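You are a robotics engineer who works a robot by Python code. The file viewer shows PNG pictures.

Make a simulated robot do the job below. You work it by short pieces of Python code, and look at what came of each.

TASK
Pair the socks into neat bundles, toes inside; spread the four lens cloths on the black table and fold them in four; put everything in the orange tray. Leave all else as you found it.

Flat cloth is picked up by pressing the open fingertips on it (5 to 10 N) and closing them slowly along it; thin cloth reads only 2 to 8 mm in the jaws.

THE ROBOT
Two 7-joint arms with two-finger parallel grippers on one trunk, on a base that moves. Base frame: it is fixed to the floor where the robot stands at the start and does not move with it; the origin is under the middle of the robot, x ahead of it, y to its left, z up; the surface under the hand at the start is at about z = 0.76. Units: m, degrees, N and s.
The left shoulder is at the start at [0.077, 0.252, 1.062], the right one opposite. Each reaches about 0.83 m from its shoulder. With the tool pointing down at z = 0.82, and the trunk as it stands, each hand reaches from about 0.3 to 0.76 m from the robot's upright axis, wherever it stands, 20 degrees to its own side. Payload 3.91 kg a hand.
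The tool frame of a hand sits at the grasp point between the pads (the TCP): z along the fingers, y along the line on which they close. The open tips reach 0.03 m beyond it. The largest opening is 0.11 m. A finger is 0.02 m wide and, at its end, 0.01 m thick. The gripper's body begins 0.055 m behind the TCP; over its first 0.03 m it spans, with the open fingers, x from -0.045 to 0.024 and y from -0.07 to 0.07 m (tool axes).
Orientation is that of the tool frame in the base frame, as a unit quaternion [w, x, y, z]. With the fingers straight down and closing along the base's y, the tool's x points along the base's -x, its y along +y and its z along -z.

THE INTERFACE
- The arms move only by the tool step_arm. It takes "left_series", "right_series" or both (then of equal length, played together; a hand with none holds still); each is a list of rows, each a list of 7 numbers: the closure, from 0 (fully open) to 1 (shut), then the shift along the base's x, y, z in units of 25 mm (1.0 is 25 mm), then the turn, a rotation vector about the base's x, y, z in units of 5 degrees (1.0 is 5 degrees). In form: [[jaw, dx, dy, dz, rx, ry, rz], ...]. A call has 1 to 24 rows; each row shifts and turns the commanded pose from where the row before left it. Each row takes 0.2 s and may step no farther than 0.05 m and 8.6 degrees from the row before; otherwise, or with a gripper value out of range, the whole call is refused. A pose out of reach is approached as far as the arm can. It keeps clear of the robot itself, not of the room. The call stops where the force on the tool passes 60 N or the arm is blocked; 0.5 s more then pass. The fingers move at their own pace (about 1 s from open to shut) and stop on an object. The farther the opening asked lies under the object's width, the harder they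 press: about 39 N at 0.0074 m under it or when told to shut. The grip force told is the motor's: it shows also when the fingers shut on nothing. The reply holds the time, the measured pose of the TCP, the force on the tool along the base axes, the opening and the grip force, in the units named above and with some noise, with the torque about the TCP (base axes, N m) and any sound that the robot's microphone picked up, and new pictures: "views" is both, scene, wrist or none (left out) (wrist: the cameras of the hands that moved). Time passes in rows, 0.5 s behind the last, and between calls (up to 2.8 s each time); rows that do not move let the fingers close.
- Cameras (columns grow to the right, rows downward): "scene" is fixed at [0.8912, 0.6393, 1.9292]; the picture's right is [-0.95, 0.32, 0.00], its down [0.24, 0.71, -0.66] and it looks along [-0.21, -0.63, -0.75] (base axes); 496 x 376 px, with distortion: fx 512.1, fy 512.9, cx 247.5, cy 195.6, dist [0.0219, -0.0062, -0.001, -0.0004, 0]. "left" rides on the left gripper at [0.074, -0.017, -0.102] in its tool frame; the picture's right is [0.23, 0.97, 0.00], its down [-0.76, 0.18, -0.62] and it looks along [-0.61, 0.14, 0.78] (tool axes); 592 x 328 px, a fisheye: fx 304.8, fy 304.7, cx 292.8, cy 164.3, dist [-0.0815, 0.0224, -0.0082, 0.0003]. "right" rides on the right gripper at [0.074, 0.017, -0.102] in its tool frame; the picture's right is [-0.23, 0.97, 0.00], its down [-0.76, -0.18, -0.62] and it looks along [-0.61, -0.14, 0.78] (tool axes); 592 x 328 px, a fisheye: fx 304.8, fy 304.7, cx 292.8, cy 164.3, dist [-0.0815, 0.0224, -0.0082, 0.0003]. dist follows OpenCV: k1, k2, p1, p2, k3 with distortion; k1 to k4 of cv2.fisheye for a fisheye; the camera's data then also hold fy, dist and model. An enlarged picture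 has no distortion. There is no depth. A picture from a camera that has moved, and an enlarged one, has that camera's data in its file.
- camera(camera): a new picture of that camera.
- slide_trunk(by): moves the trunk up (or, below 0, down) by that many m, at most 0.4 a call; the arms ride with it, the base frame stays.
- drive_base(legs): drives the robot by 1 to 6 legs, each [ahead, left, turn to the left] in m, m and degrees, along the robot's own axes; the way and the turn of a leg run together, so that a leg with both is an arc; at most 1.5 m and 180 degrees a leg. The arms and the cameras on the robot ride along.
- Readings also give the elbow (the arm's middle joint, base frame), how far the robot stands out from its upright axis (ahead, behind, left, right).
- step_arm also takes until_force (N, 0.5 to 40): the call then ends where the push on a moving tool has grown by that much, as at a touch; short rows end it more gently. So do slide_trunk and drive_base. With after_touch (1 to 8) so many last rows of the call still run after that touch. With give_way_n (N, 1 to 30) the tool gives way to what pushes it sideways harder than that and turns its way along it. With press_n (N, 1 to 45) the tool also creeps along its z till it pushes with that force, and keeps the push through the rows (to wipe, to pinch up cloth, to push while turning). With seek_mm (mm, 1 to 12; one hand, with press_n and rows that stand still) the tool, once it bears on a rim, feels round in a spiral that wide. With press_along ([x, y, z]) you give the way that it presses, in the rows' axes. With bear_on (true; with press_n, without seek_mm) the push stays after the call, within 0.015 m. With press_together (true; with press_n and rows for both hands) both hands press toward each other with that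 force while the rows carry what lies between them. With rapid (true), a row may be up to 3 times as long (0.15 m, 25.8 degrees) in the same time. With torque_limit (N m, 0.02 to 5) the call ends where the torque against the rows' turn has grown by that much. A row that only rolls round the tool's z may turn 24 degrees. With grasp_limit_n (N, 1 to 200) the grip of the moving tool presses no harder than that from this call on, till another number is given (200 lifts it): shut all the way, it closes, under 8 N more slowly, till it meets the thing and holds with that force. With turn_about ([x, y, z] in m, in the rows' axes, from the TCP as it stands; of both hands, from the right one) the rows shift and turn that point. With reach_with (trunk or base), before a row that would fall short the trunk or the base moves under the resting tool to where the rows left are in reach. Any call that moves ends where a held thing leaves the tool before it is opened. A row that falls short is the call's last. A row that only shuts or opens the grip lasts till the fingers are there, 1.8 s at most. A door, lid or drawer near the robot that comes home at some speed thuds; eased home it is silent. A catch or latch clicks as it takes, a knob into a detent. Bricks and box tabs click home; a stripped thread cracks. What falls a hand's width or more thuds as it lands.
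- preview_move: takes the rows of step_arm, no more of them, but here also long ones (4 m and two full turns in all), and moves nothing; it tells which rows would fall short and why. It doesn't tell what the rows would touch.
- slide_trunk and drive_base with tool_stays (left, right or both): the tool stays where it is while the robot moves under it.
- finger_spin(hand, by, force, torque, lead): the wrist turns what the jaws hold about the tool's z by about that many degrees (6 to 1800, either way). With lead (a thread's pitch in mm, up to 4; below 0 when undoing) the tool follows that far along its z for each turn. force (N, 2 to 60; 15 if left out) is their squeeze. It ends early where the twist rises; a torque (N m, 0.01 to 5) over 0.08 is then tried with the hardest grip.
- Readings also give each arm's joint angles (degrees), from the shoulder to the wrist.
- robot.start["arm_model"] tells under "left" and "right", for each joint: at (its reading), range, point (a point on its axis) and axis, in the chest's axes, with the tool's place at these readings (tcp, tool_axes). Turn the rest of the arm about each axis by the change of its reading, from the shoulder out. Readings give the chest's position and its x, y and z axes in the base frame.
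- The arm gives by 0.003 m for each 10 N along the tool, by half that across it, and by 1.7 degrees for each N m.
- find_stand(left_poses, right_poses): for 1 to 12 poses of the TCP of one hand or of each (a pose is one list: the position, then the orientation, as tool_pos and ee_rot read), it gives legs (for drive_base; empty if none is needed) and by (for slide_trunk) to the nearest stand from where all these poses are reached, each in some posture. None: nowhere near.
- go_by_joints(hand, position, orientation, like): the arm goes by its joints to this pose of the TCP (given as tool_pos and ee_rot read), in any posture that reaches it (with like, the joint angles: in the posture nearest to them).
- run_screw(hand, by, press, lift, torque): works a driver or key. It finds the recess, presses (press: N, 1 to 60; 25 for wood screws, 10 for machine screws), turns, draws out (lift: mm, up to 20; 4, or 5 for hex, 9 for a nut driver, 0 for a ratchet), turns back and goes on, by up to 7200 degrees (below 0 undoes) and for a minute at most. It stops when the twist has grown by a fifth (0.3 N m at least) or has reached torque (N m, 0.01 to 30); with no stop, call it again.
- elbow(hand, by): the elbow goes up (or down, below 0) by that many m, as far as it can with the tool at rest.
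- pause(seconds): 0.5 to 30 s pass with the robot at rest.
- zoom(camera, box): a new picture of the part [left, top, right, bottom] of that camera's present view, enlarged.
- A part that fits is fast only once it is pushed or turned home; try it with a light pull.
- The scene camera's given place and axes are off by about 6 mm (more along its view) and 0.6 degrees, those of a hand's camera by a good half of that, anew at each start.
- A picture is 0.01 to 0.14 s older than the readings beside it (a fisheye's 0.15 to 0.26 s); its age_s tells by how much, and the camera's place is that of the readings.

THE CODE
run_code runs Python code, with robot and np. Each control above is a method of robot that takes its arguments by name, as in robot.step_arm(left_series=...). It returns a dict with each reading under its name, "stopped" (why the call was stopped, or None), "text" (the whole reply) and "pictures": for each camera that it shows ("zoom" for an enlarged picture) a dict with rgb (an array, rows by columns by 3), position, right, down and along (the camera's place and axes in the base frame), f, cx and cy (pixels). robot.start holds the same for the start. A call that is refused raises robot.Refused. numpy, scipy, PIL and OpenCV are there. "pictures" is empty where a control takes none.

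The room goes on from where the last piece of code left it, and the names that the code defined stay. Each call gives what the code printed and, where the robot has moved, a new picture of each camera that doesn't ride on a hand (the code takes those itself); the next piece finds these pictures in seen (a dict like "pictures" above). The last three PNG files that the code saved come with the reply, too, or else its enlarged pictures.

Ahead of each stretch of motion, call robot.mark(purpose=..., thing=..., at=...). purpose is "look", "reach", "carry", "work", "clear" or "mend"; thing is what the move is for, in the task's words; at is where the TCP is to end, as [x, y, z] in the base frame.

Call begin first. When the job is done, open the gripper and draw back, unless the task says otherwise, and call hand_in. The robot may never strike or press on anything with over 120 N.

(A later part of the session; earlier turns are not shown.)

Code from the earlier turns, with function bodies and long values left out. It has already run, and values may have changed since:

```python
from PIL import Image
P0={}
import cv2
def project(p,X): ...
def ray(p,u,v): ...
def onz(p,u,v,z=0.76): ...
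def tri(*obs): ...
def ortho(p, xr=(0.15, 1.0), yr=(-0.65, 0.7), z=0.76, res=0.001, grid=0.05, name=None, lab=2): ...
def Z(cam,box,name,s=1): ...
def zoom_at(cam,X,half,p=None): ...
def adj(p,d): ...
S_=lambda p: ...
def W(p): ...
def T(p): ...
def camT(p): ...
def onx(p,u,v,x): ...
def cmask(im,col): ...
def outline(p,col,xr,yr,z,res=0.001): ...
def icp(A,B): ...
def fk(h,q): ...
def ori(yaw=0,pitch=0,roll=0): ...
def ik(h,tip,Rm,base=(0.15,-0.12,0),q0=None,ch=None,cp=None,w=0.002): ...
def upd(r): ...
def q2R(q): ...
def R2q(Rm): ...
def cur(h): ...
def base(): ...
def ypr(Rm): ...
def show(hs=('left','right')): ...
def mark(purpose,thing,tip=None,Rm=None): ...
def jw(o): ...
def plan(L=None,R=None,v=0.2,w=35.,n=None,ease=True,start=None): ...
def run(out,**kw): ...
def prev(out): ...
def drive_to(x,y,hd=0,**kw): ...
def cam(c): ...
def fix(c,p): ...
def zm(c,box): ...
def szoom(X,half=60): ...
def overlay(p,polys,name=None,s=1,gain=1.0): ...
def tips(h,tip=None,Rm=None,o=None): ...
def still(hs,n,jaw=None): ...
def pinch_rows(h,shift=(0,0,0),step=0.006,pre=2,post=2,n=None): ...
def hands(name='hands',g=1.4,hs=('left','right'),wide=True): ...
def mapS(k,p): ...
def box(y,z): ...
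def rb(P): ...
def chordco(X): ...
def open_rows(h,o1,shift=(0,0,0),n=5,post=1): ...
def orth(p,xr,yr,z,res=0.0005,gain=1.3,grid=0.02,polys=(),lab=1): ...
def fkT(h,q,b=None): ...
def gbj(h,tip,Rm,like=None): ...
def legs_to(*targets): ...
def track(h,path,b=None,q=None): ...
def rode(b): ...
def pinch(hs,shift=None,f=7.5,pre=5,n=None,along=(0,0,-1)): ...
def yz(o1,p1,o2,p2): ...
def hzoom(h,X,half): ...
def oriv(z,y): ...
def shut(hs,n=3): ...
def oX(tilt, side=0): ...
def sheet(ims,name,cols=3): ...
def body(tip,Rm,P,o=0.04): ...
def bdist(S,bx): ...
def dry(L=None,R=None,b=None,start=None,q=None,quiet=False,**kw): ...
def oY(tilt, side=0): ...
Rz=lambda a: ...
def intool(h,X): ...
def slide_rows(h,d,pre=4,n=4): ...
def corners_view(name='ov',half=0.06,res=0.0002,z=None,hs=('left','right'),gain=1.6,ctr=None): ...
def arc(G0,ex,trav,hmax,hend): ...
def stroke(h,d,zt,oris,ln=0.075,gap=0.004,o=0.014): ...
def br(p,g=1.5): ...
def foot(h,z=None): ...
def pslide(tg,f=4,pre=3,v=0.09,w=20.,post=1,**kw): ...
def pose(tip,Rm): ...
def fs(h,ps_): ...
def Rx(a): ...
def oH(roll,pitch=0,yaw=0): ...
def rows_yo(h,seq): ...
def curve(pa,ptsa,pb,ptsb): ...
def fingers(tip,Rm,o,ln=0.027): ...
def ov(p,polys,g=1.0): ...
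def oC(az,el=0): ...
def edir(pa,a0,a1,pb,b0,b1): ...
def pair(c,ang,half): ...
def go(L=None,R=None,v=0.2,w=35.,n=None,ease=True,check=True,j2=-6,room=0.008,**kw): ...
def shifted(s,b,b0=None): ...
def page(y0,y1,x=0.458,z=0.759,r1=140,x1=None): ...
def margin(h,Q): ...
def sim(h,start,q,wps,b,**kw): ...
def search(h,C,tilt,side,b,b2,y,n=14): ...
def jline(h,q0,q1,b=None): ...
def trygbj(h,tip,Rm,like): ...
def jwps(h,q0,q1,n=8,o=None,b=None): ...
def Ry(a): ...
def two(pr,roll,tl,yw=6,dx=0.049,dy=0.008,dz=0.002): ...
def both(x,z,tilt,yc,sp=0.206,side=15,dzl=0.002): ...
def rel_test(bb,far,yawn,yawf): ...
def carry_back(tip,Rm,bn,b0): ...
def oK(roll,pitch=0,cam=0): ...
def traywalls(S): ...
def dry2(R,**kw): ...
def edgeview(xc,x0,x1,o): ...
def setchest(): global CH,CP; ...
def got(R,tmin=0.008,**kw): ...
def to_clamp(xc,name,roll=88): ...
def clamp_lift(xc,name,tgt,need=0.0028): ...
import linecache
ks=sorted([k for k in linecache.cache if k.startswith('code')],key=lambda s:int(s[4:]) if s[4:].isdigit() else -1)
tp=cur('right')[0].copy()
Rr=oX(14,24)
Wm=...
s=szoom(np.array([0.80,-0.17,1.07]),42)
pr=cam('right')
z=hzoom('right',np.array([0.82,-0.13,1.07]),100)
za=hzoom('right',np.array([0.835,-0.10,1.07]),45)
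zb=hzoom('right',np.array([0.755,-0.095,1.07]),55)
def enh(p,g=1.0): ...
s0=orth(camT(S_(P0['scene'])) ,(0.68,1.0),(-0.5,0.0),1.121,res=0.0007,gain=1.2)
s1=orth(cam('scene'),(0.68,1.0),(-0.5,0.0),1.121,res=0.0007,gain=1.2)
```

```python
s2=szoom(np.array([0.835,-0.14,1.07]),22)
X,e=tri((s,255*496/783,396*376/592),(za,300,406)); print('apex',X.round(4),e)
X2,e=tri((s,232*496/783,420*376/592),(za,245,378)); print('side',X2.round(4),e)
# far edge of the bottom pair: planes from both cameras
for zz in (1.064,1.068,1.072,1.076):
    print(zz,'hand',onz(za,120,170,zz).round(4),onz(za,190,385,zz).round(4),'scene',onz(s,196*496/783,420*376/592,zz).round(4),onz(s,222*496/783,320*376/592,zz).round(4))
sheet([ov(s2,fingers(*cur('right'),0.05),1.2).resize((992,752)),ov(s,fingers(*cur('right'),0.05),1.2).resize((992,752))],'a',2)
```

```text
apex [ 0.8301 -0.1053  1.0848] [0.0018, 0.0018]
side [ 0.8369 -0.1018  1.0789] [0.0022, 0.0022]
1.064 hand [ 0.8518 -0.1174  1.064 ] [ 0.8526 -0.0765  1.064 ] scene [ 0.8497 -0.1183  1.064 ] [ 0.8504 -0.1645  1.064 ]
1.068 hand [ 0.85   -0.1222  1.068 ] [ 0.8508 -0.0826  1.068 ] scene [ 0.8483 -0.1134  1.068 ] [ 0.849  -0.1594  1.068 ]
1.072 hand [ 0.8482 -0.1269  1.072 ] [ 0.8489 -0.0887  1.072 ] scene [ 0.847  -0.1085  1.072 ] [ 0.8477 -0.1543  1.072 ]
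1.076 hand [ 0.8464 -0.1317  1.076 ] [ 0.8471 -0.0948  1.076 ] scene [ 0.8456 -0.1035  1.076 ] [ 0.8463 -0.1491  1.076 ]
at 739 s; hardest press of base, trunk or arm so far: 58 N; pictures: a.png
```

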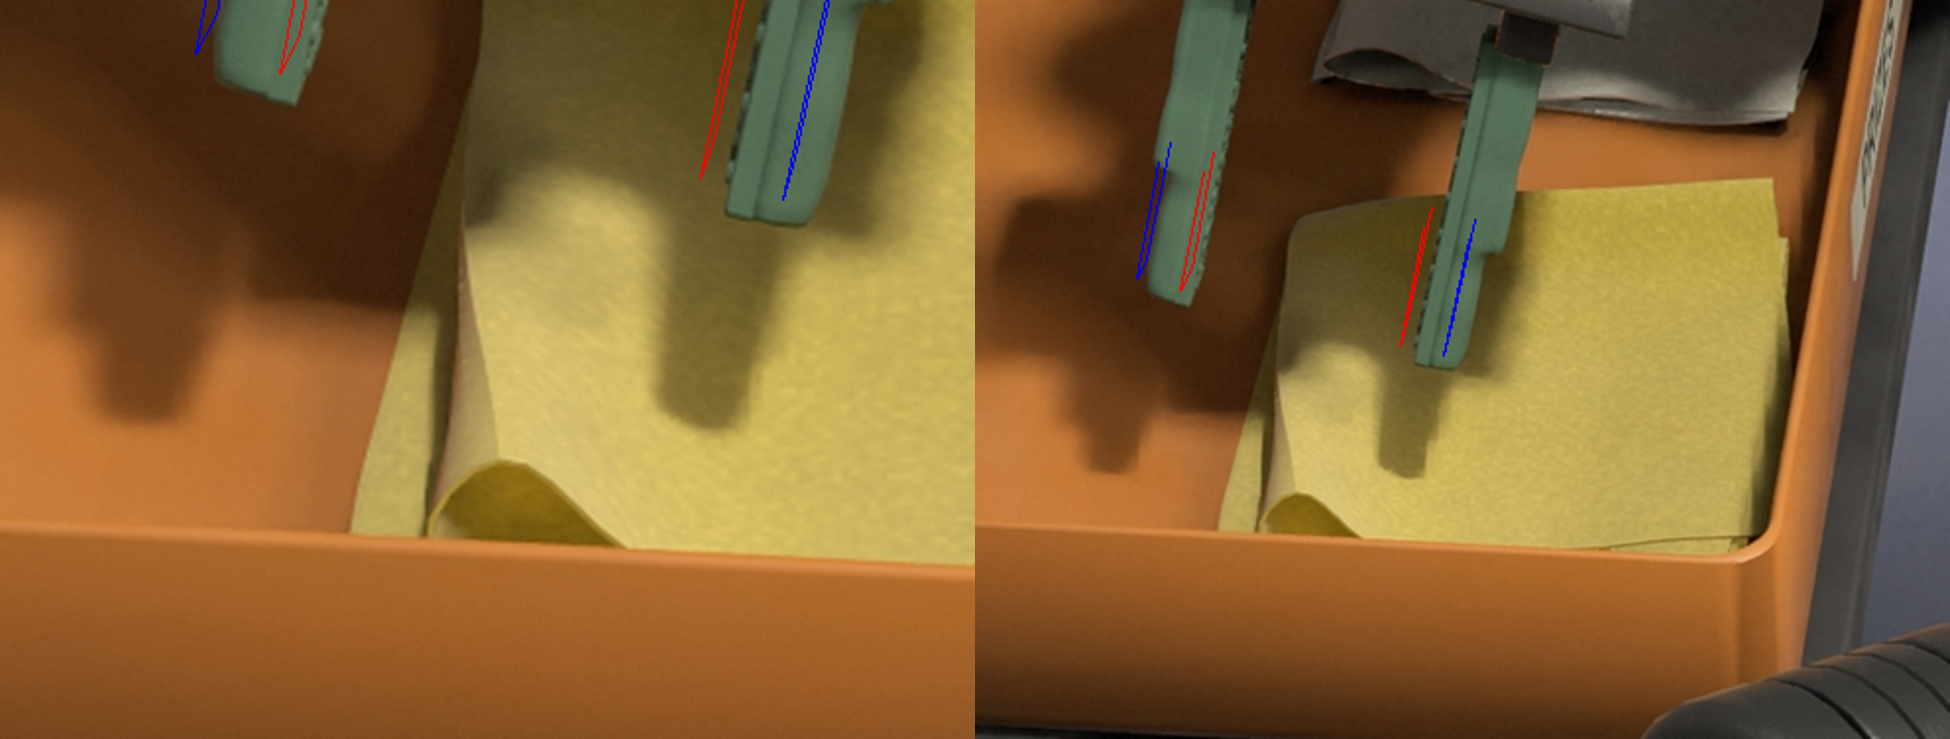

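```python
Rg=oX(8,22)
Wm=[((0.831,-0.119,1.094),Rg,0.031),((0.831,-0.114,1.0738),Rg,0.031)]
d=dry2(Wm); d=dry2([((0.819,-0.114,1.072),Rg),((0.832,-0.08,1.078),oX(12,24))],**d)
got(Wm,v=0.06,w=30); show(['right'])
s2=szoom(np.array([0.82,-0.15,1.07]),26); za=hzoom('right',np.array([0.83,-0.11,1.075]),60)
sheet([br(s2,1.2).resize((783,592)),br(za,1.4)],'a',2)
```

```text
right n 4 err 0.0001 min [112, -1, -67, 42, 84, -86, -50] max [114, 8, -66, 56, 85, -84, -47] elb [ 0.56 -0.37  1.2 ] {'shelf': -0.014}
   hand-hand 0.214
   tray 0.037 q [112, -1, -67, 42, 85, -85, -49]
right n 4 err 0.0001 min [111, -3, -67, 42, 83, -85, -49] max [112, 2, -67, 51, 85, -81, -45] elb [ 0.56 -0.36  1.2 ] {'shelf': -0.014}
   hand-hand 0.183
   tray 0.025 q [112, -3, -67, 44, 83, -81, -47]
t 741.3 stopped None base [ 0.176 -0.153  0.364]
  right tip [ 0.8314 -0.1138  1.074 ] ypr [93.2 21.7 -8.7] F [0.2 0.1 0. ] open 0.0313 grip 0.1 q [112, -1, -66, 42, 84, -86, -49] elb [ 0.56 -0.37  1.2 ]
  > right joints allow a turn about the tool's z of: [220.0, -120.0]
  > hardest press of base, trunk or arm so far: 58 N
  > stops so far: 1
at 741 s; hardest press of base, trunk or arm so far: 58 N; pictures: scene, a.png
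```

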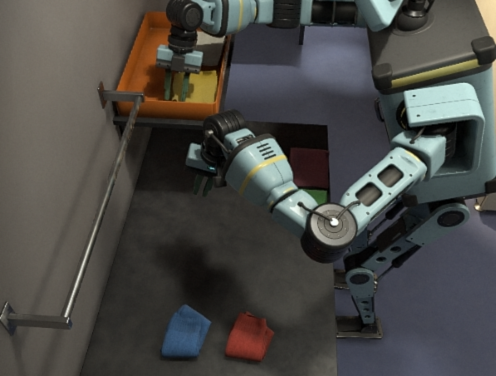

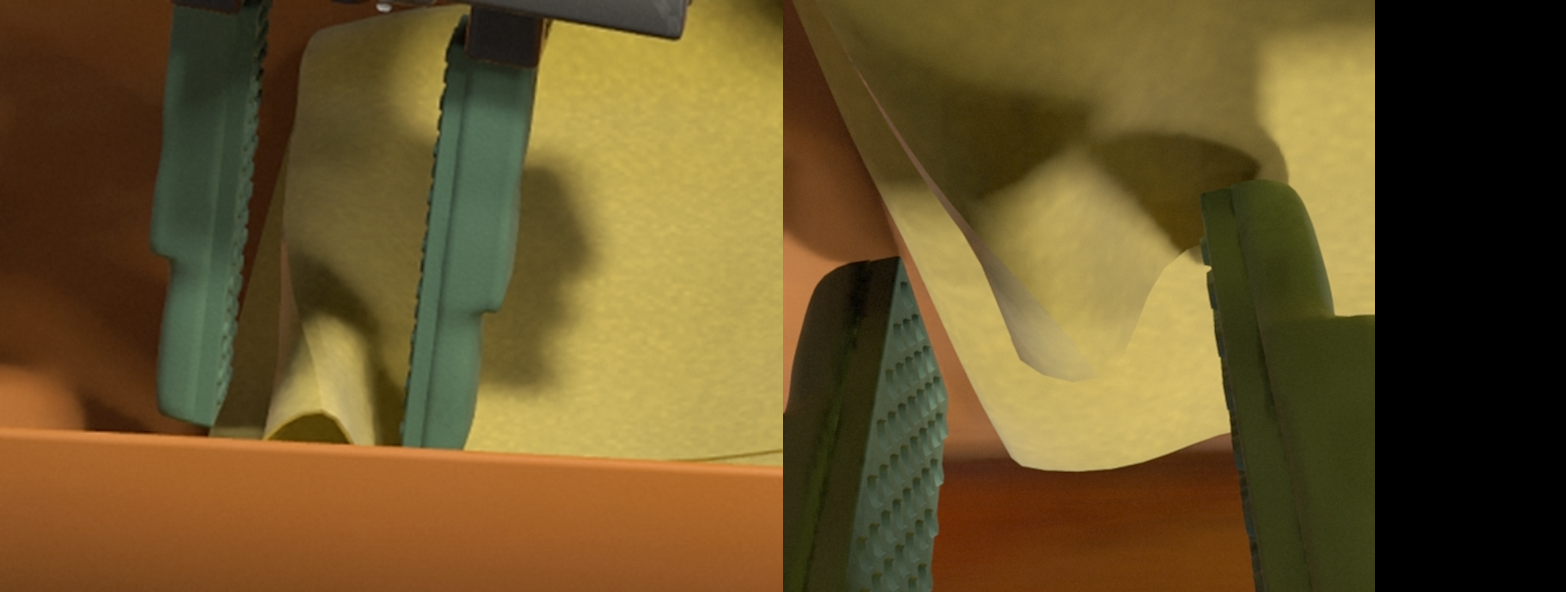

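```python
tp=cur('right')[0].copy(); e=np.array([0.8205,-0.114,1.0715])
seq=[(tp+(e-tp)*f,o) for f,o in((0.22,0.025),(0.44,0.019),(0.66,0.013),(0.85,0.008),(1,0),(1,0),(1,0))]
run({'right':rows_yo('right',seq)}); show(['right'])
s2=szoom(np.array([0.81,-0.16,1.07]),36); za=hzoom('right',np.array([0.82,-0.11,1.075]),70)
sheet([br(s2,1.2).resize((783,592)),br(za,1.4)],'a',2)
```

```text
t 742.7 stopped None base [ 0.176 -0.153  0.364]
  right tip [ 0.8205 -0.1144  1.0717] ypr [93.  21.6 -8.9] F [ 0.3 -0.2  0.1] open 0.0019 grip 18.2 q [111, 2, -68, 49, 85, -85, -45] elb [ 0.56 -0.39  1.2 ]
  > right joints allow a turn about the tool's z of: [220.0, -120.0]
  > hardest press of base, trunk or arm so far: 58 N
  > stops so far: 1
at 743 s; hardest press of base, trunk or arm so far: 58 N; pictures: scene, a.png
```

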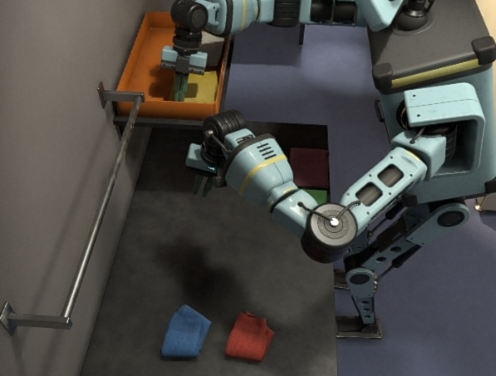

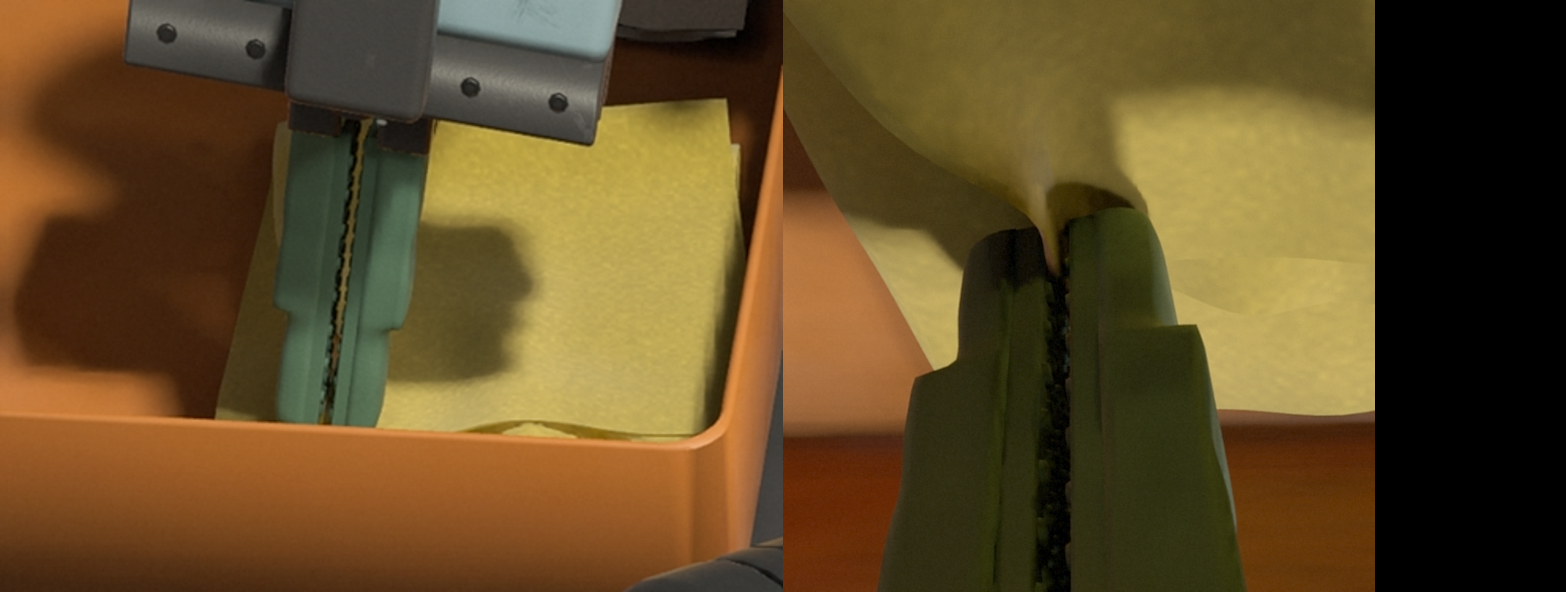

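```python
Rp=Rz(-7)@oX(11,23)
mark('mend','yellow lens cloth',(0.834,-0.082,1.078),Rp)
Wm=[((0.823,-0.108,1.081),Rz(-2)@oX(9,22)),((0.834,-0.082,1.079),Rp)]
d=dry2(Wm); got(Wm,v=0.04,w=15); show(['right'])
s2=szoom(np.array([0.80,-0.17,1.07]),42); pr=cam('right'); za=hzoom('right',np.array([0.79,-0.10,1.07]),110)
sheet([br(s2,1.2).resize((783,592)),br(za,1.4)],'a',2)
sheet([orth(pr,(0.70,0.90),(-0.32,-0.03),1.067,res=0.00034,gain=1.5),orth(s2,(0.70,0.90),(-0.32,-0.03),1.067,res=0.00034,gain=1.3)],'b',2)
```

```text
right n 4 err 0.0002 min [111, -3, -70, 45, 82, -85, -45] max [113, 2, -68, 49, 85, -80, -39] elb [ 0.56 -0.36  1.2 ] {'shelf': -0.014}
   hand-hand 0.176
   tray 0.027 q [113, -3, -70, 45, 82, -80, -39]
t 744.4 stopped None base [ 0.176 -0.153  0.364]
  right tip [ 0.8341 -0.0814  1.0783] ypr [ 88.   22.6 -11.7] F [ 0.2 -0.5 -0.2] open 0.0019 grip 18.3 q [113, -3, -69, 44, 81, -81, -40] elb [ 0.56 -0.35  1.2 ]
  > right joints allow a turn about the tool's z of: [210.0, -130.0]
  > hardest press of base, trunk or arm so far: 58 N
  > stops so far: 1
at 744 s; hardest press of base, trunk or arm so far: 58 N; pictures: scene, a.png, b.png
```

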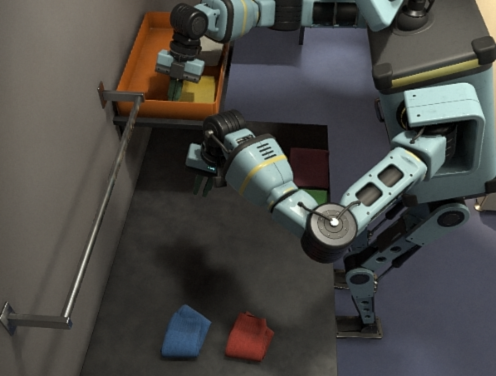

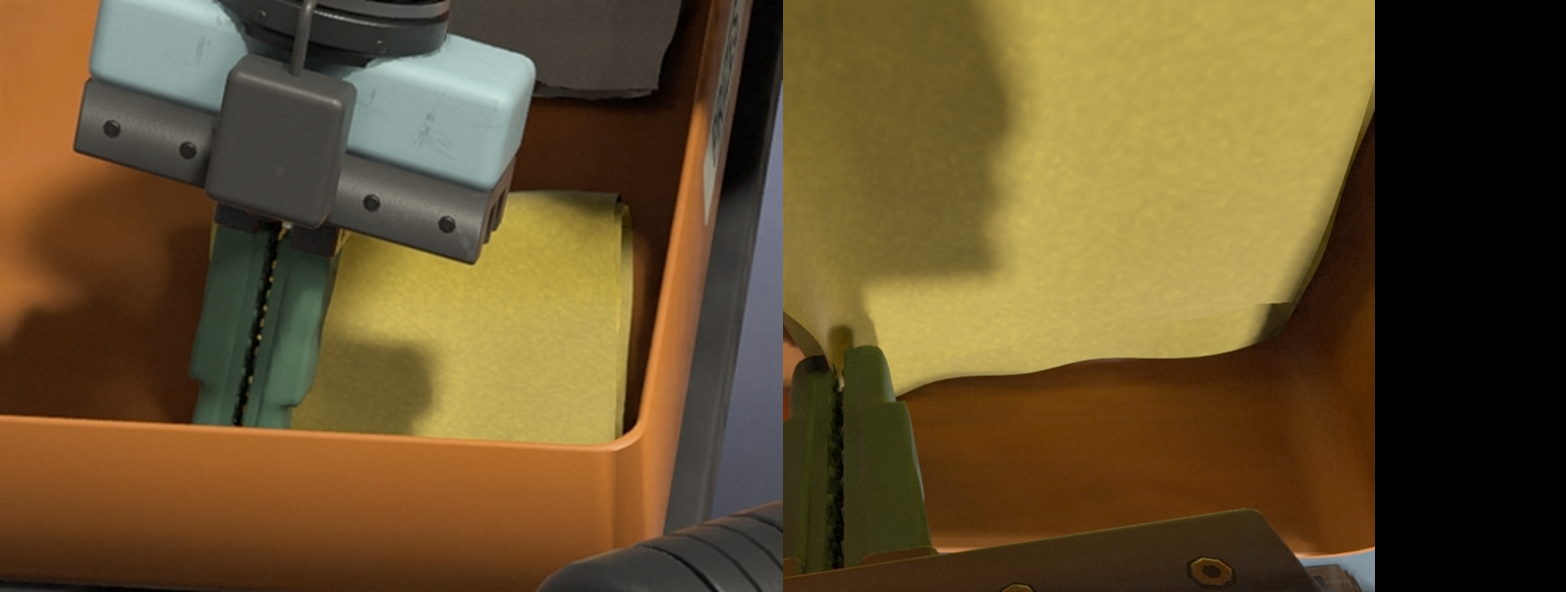

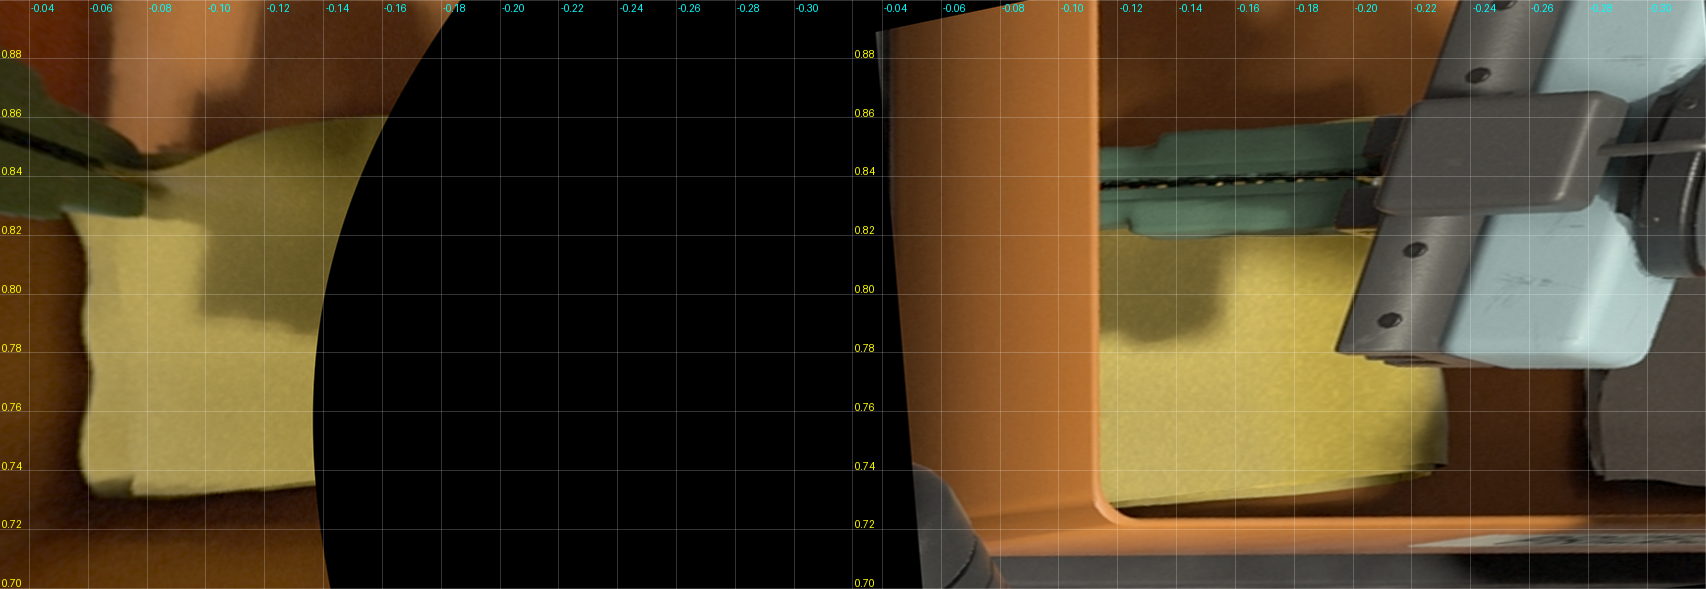

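```python
mark('clear','yellow lens cloth',(0.80,-0.17,1.16),oK(15))
e=np.array([0.835,-0.079,1.0735])
got([(e,Rp)],v=0.03)
seq=[(e+[0.003,0,0.0007],0.008),(e+[0.008,0,0.0018],0.018),(e+[0.013,0,0.003],0.028)]
Wm=[(e+[0.017,-0.004,0.014],Rp,0.03),(e+[0.016,-0.018,0.04],Rz(-7)@oX(13,24),0.03),((0.81,-0.16,1.15),Ry(-5)@Rx(20)@ori(40),0.02)]
d=dry2(Wm)
run({'right':rows_yo('right',seq)})
got(Wm,v=0.1,w=45); show(['right'])
s2=szoom(np.array([0.80,-0.17,1.07]),42); pr=cam('right')
sheet([br(s2,1.2).resize((783,592)),br(pr,1.4).resize((1068,592))],'a',2)
sheet([orth(pr,(0.70,0.90),(-0.32,-0.03),1.067,res=0.00034,gain=1.5),orth(s2,(0.70,0.90),(-0.32,-0.03),1.067,res=0.00034,gain=1.3)],'b',2)
```

```text
right n 11 err 0.0002 min [112, -8, -69, 32, 81, -97, -46] max [119, 4, -64, 45, 88, -80, 3] elb [ 0.56 -0.4   1.24] {'shelf': -0.014}
   hand-hand 0.173
   tray 0.031 q [118, 4, -64, 45, 88, -97, 3]
t 748.9 stopped None base [ 0.176 -0.153  0.364]
  right tip [ 0.8107 -0.159   1.1506] ypr [39.1 16.7 12.1] F [ 0.3 -0.2  0.2] open 0.0203 grip 0.2 q [119, 4, -64, 45, 88, -96, 3] elb [ 0.56 -0.4   1.24]
  > right joints allow a turn about the tool's z of: [170.0, -170.0]
  > hardest press of base, trunk or arm so far: 58 N
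  > stops so far: 1
at 749 s; hardest press of base, trunk or arm so far: 58 N; pictures: scene, a.png, b.png
```

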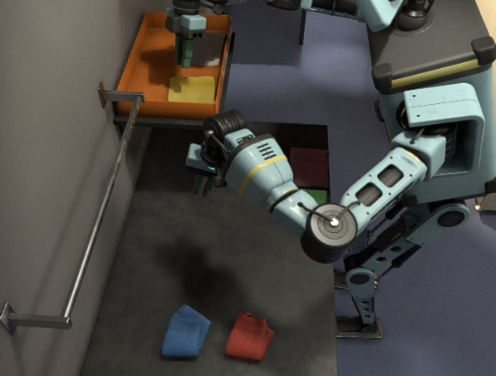

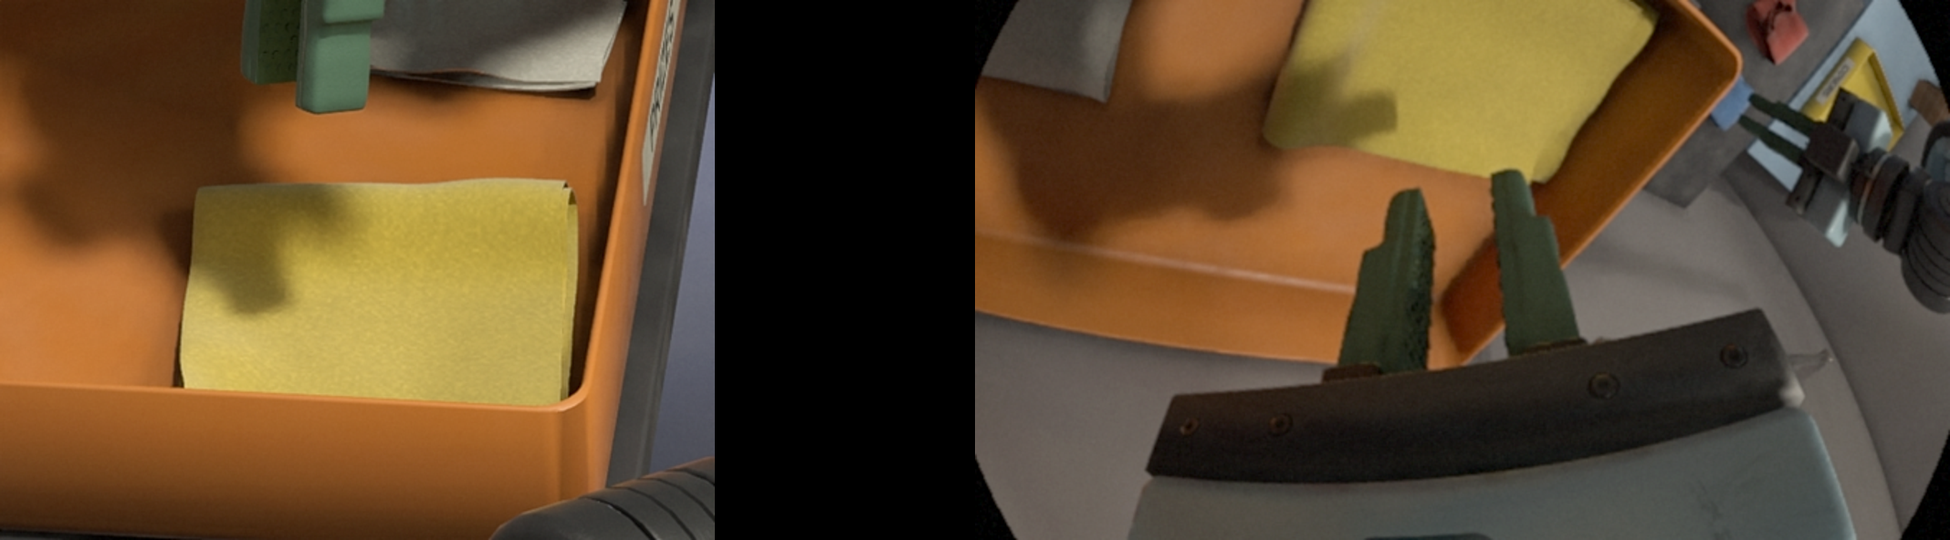

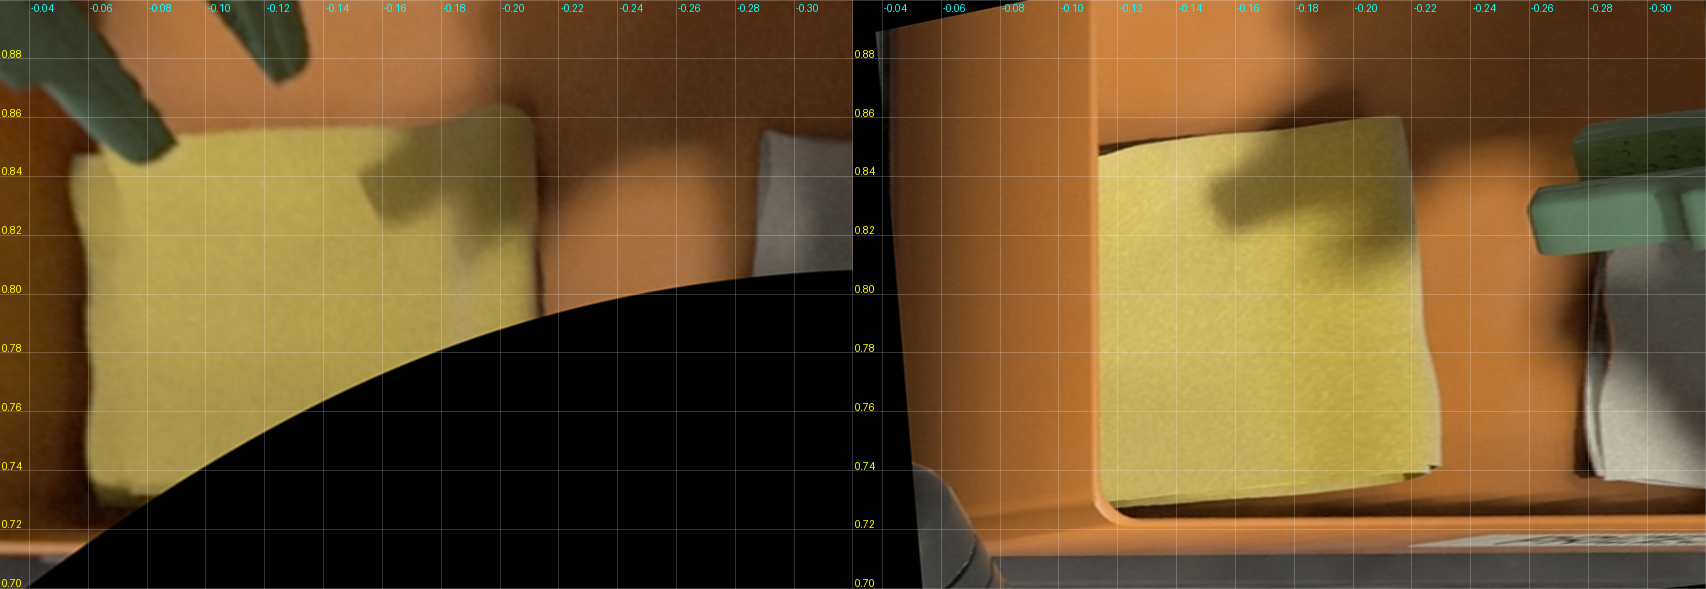

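```python
za=hzoom('right',np.array([0.785,-0.075,1.07]),60)
s3=szoom(np.array([0.47,-0.2,0.76]),55)
sheet([br(za,1.4),enh(za),orth(s3,(0.36,0.60),(-0.44,0.06),0.762,res=0.0006,gain=1.7)],'a',3)
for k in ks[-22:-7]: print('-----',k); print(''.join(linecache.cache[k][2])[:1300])
```

```text
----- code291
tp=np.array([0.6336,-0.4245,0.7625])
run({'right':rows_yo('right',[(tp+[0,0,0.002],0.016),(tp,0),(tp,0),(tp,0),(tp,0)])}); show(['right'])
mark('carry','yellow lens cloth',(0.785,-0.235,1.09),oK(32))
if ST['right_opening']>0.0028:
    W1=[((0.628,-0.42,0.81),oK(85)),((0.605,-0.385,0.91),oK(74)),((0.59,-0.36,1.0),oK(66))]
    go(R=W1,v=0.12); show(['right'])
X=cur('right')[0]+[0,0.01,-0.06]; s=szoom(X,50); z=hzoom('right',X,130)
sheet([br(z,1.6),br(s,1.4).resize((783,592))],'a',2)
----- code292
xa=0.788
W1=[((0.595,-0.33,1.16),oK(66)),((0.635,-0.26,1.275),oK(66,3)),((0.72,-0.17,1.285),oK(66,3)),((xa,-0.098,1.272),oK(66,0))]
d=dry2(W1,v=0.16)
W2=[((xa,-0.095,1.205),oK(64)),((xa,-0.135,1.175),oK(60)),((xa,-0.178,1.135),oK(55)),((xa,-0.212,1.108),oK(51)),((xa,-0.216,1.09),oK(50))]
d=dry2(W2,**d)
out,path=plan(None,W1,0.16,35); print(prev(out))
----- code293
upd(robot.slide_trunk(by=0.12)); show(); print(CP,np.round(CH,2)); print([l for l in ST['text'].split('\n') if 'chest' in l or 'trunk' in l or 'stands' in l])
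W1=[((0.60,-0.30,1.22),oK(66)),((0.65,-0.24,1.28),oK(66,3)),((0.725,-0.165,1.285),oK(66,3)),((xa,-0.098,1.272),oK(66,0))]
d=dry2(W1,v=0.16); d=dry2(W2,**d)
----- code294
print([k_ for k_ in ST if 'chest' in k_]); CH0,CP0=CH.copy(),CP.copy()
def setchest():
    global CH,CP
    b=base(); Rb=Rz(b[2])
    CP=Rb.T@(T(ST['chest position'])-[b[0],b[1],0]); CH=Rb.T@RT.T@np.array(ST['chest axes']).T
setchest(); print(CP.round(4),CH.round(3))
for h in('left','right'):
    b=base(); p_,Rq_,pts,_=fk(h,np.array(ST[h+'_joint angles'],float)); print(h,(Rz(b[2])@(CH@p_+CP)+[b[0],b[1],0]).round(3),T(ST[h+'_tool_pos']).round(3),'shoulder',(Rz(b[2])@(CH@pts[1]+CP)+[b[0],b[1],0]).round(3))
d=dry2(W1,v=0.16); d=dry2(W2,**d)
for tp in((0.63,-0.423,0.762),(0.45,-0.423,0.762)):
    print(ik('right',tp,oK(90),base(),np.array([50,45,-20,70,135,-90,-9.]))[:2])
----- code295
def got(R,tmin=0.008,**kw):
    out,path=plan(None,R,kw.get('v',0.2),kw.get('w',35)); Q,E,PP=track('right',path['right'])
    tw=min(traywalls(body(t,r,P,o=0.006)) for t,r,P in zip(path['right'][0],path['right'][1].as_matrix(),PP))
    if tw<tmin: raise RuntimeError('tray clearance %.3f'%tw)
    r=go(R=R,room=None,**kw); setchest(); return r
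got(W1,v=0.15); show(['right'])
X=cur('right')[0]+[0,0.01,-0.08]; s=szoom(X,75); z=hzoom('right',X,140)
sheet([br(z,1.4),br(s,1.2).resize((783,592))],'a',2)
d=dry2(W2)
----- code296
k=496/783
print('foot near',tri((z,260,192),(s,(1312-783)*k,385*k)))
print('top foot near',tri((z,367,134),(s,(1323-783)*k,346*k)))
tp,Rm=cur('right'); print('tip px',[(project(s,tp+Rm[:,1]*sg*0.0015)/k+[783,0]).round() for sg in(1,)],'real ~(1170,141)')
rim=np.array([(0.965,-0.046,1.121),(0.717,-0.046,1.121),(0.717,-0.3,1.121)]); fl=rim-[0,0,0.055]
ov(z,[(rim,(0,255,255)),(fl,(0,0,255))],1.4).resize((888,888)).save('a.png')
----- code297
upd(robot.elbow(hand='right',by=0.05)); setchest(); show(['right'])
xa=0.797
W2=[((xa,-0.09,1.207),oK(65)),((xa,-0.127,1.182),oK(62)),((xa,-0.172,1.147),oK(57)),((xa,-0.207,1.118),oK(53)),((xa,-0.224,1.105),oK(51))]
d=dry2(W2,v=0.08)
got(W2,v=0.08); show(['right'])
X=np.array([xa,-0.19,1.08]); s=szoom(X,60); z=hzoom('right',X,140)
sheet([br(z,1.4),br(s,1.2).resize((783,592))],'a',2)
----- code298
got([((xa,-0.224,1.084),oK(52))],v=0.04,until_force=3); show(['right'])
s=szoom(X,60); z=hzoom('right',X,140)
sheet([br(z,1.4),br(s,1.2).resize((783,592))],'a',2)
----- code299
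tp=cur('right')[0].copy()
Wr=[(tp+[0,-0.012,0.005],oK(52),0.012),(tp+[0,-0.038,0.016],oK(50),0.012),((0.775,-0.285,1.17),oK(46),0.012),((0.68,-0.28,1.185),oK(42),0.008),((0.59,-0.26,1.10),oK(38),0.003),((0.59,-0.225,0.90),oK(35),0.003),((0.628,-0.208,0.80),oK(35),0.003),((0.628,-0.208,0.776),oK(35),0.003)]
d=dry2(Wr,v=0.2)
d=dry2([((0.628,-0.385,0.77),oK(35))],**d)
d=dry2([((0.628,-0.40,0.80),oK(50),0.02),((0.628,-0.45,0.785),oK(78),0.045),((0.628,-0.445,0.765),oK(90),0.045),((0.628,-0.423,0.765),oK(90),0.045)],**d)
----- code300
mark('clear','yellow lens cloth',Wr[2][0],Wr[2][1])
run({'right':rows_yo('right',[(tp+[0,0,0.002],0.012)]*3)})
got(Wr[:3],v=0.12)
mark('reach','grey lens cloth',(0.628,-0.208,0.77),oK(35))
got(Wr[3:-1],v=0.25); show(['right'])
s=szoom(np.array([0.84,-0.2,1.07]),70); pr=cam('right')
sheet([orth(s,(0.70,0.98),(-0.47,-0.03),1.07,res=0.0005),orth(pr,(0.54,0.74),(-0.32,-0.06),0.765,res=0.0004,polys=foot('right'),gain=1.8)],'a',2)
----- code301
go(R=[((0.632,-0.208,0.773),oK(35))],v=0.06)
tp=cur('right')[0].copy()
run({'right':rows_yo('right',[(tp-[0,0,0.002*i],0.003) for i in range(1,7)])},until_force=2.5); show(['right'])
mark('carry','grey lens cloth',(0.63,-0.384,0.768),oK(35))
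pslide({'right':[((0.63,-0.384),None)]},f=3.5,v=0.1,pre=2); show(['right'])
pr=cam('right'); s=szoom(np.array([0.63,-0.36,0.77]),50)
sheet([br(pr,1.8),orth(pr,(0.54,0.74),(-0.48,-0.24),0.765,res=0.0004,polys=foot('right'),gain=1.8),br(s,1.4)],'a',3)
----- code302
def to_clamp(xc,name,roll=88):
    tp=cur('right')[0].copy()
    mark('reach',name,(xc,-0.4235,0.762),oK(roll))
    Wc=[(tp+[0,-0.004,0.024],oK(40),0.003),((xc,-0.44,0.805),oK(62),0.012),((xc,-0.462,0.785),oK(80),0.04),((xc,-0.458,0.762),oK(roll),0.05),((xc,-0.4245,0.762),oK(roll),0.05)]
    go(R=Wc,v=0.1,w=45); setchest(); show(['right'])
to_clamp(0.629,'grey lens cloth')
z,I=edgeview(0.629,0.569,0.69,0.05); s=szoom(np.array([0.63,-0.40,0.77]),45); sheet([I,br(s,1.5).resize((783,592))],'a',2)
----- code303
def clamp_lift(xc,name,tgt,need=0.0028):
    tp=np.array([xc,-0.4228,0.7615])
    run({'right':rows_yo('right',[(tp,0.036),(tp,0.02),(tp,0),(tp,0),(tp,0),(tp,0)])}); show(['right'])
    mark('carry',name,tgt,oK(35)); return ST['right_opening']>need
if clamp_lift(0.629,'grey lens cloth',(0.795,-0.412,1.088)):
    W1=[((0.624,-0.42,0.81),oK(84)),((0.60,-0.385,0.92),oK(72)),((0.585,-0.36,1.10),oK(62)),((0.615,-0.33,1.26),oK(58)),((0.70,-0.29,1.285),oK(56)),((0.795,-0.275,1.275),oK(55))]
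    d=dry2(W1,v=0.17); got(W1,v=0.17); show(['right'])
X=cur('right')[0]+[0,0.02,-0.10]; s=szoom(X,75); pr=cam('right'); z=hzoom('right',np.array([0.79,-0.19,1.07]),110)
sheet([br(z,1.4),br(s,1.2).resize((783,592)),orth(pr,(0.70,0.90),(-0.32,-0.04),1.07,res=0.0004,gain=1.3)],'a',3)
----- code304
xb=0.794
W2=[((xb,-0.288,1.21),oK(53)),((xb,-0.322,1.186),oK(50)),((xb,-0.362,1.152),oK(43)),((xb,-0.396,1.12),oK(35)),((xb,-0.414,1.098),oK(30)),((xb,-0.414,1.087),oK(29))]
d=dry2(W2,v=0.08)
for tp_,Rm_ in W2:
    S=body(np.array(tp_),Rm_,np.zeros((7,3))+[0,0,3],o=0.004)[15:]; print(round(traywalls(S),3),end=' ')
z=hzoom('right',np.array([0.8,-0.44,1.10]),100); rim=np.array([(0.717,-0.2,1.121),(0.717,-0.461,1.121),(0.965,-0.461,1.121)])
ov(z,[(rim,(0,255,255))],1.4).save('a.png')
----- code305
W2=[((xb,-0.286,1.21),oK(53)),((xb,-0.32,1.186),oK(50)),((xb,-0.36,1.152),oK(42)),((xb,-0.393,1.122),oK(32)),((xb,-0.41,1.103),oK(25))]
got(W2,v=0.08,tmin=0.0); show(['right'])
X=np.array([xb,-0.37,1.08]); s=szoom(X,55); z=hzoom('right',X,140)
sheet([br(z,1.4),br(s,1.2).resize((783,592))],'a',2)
at 749 s; hardest press of base, trunk or arm so far: 58 N; pictures: a.png
```

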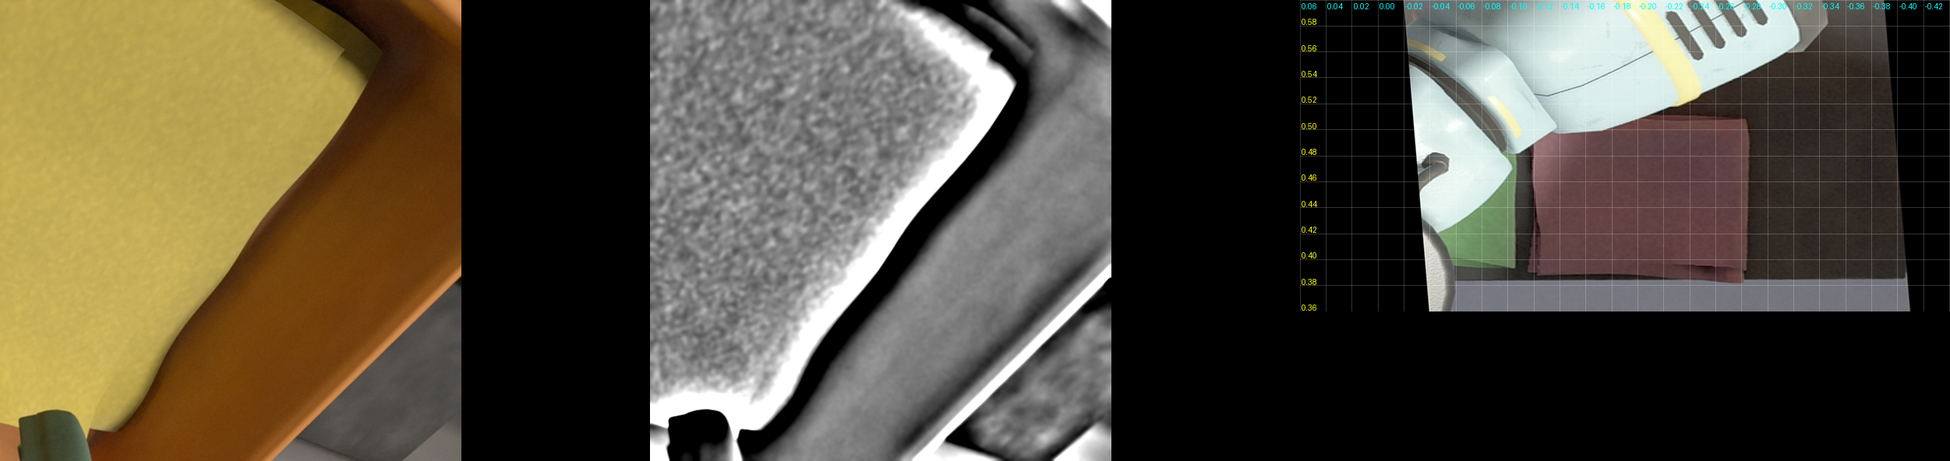

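```python
Wr=[((0.76,-0.22,1.18),Rx(30)@ori(18),0.012),((0.67,-0.26,1.18),oK(36),0.006),((0.57,-0.25,1.08),oK(35),0.003),((0.47,-0.235,0.88),oK(35),0.003),((0.452,-0.229,0.80),oK(35),0.003)]
d0=dry2(Wr,v=0.25)
for xc in (0.46,0.52,0.58):
    print('==',xc)
    d=dry2([((0.452,-0.229,0.77),oK(35)),((xc,-0.385,0.77),oK(35))],**d0)
    d=dry2([((xc,-0.44,0.805),oK(62),0.012),((xc,-0.462,0.785),oK(80),0.04),((xc,-0.458,0.762),oK(88),0.05),((xc,-0.4245,0.762),oK(88),0.05)],**d)
    d=dry2([((xc,-0.42,0.81),oK(84)),((min(xc+0.02,0.6),-0.385,0.92),oK(72)),((0.56,-0.36,1.10),oK(62)),((0.615,-0.33,1.26),oK(58)),((0.70,-0.29,1.285),oK(56)),((0.795,-0.275,1.275),oK(55))],**d)
```

```text
right n 20 err 0.0001 min [53, 4, -72, 45, 55, -100, 3] max [119, 54, -49, 141, 107, -57, 78] elb [ 0.36 -0.65  1.  ] {'shelf': 0.057}
   hand-hand 0.23
   tray 0.081 q [53, 52, -72, 134, 55, -57, 73]
== 0.46
right n 7 err 0.0001 min [51, 51, -74, 125, 53, -57, 36] max [53, 77, -72, 134, 84, -39, 73] elb [ 0.29 -0.72  1.1 ] {}
   hand-hand 0.394
   tray 0.196 q [51, 77, -73, 125, 84, -39, 36]
right n 11 err 0.0002 min [23, 60, -73, 74, 84, -81, -47] max [51, 84, -49, 125, 160, -36, 36] elb [ 0.26 -0.68  1.  ] {}
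   hand-hand 0.394
   tray 0.201 q [25, 60, -50, 78, 159, -77, -46]
right n 21 err 0.0001 min [22, 22, -50, 48, 112, -97, -46] max [117, 89, -29, 125, 162, -48, 61] elb [ 0.54 -0.51  1.24] {}
   hand-hand 0.394
   tray 0.1 q [117, 22, -47, 48, 112, -97, 38]
== 0.52
right n 8 err 0.0001 min [51, 51, -74, 116, 53, -57, 31] max [56, 70, -70, 134, 90, -45, 73] elb [ 0.32 -0.71  1.08] {}
   hand-hand 0.394
   tray 0.148 q [56, 70, -70, 116, 90, -46, 31]
right n 11 err 0.0001 min [39, 56, -70, 64, 90, -84, -44] max [56, 76, -59, 116, 162, -44, 31] elb [ 0.3  -0.66  0.99] {}
   hand-hand 0.394
   tray 0.148 q [39, 56, -59, 69, 162, -80, -44]
right n 20 err 0.0001 min [38, 24, -59, 48, 118, -95, -44] max [119, 82, -43, 122, 162, -53, 58] elb [ 0.54 -0.52  1.25] {}
   hand-hand 0.394
   tray 0.1 q [119, 24, -55, 48, 118, -95, 37]
== 0.58
right n 9 err 0.0002 min [51, 51, -74, 105, 53, -57, 27] max [61, 63, -68, 134, 95, -49, 73] elb [ 0.35 -0.69  1.06] {}
   hand-hand 0.394
   tray 0.099 q [61, 63, -68, 105, 95, -52, 27]
right n 11 err 0.0001 min [45, 46, -68, 49, 95, -92, -38] max [61, 68, -53, 105, 154, -52, 27] elb [ 0.34 -0.63  0.97] {}
   hand-hand 0.394
   tray 0.099 q [45, 46, -53, 55, 154, -87, -37]
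right n 20 err 0.0001 min [44, 24, -54, 48, 118, -95, -37] max [119, 80, -43, 121, 154, -58, 58] elb [ 0.54 -0.52  1.24] {}
   hand-hand 0.394
   tray 0.06 q [119, 24, -54, 48, 118, -95, 37]
at 749 s; hardest press of base, trunk or arm so far: 58 N; pictures: none, as the robot has not moved
```

```python
mark('reach','pink lens cloth',(0.452,-0.229,0.77),oK(35))
got(Wr,v=0.25); show(['right'])
pr=cam('right'); s3=szoom(np.array([0.47,-0.2,0.76]),55)
sheet([orth(pr,(0.36,0.56),(-0.34,-0.08),0.765,res=0.0004,polys=foot('right'),gain=1.8),br(pr,1.8)],'a',2)
```

```text
t 753.4 stopped None base [ 0.176 -0.153  0.364]
  right tip [ 0.4521 -0.2288  0.7989] ypr [-0.1  0.  35.2] F [-0.3 -0.9  0.6] open 0.0027 grip 0.1 q [55, 52, -74, 133, 55, -56, 73] elb [ 0.36 -0.65  1.  ]
  > right joints allow a turn about the tool's z of: [150.0, -310.0]
  > hardest press of base, trunk or arm so far: 58 N
  > stops so far: 1
at 753 s; hardest press of base, trunk or arm so far: 58 N; pictures: scene, a.png
```

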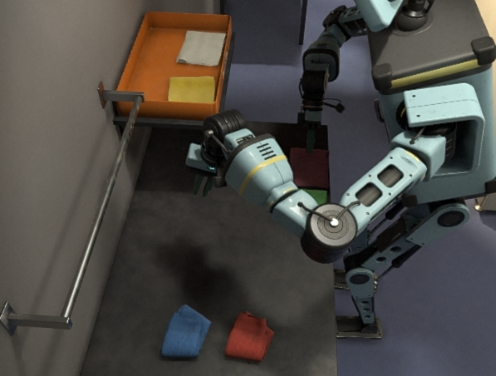

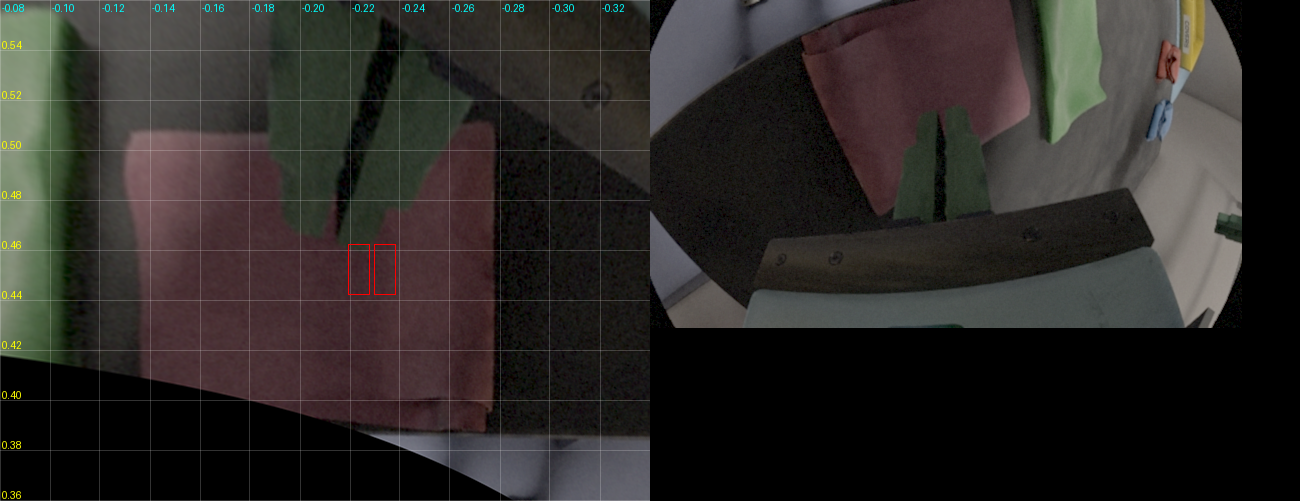

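```python
go(R=[((0.451,-0.224,0.774),oK(35))],v=0.06)
tp=cur('right')[0].copy()
run({'right':rows_yo('right',[(tp-[0,0,0.002*i],0.003) for i in range(1,8)])},until_force=2.5); show(['right'])
mark('carry','pink lens cloth',(0.585,-0.384,0.768),oK(35))
pslide({'right':[((0.53,-0.295),None),((0.585,-0.384),None)]},f=3.5,v=0.1,pre=2); show(['right'])
pr=cam('right'); s=szoom(np.array([0.585,-0.36,0.77]),50)
sheet([br(pr,1.8),orth(pr,(0.49,0.69),(-0.48,-0.24),0.765,res=0.0004,polys=foot('right'),gain=1.8),br(s,1.4)],'a',3)
```

```text
STOPPED: stopped in row 7 (right hand): the force on the tool changed by as much as was asked; the commanded pose now lies on the row's line, as far along as the tool got
t 756.8 stopped stopped in row 7 (right hand): the force on the tool changed by as much as was asked; the commanded pose now lies on the row's line, as far along as the tool got base [ 0.176 -0.153  0.364]
  right tip [ 0.4507 -0.2238  0.7651] ypr [-0.  -0.1 35.1] F [ 0.2 -0.8  1. ] open 0.0027 grip 0.1 q [52, 50, -76, 128, 52, -53, 71] elb [ 0.35 -0.64  0.99]
  > right joints allow a turn about the tool's z of: [150.0, -320.0]
  > hardest press of base, trunk or arm so far: 58 N
  > stops so far: 1
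  > stopped in row 7 (right hand): the force on the tool changed by as much as was asked; the commanded pose now lies on the row's line, as far along as the tool got
t 760.2 stopped None base [ 0.176 -0.153  0.364]
  right tip [ 0.5851 -0.3839  0.7678] ypr [ 0.1 -0.1 35.3] F [-0.3  0.4  2.8] open 0.0024 grip 0.1 q [60, 62, -67, 104, 95, -53, 26] elb [ 0.35 -0.68  1.05]
  > right joints allow a turn about the tool's z of: [140.0, -190.0]
  > hardest press of base, trunk or arm so far: 58 N
  > stops so far: 1
at 760 s; hardest press of base, trunk or arm so far: 58 N; pictures: scene, a.png
```

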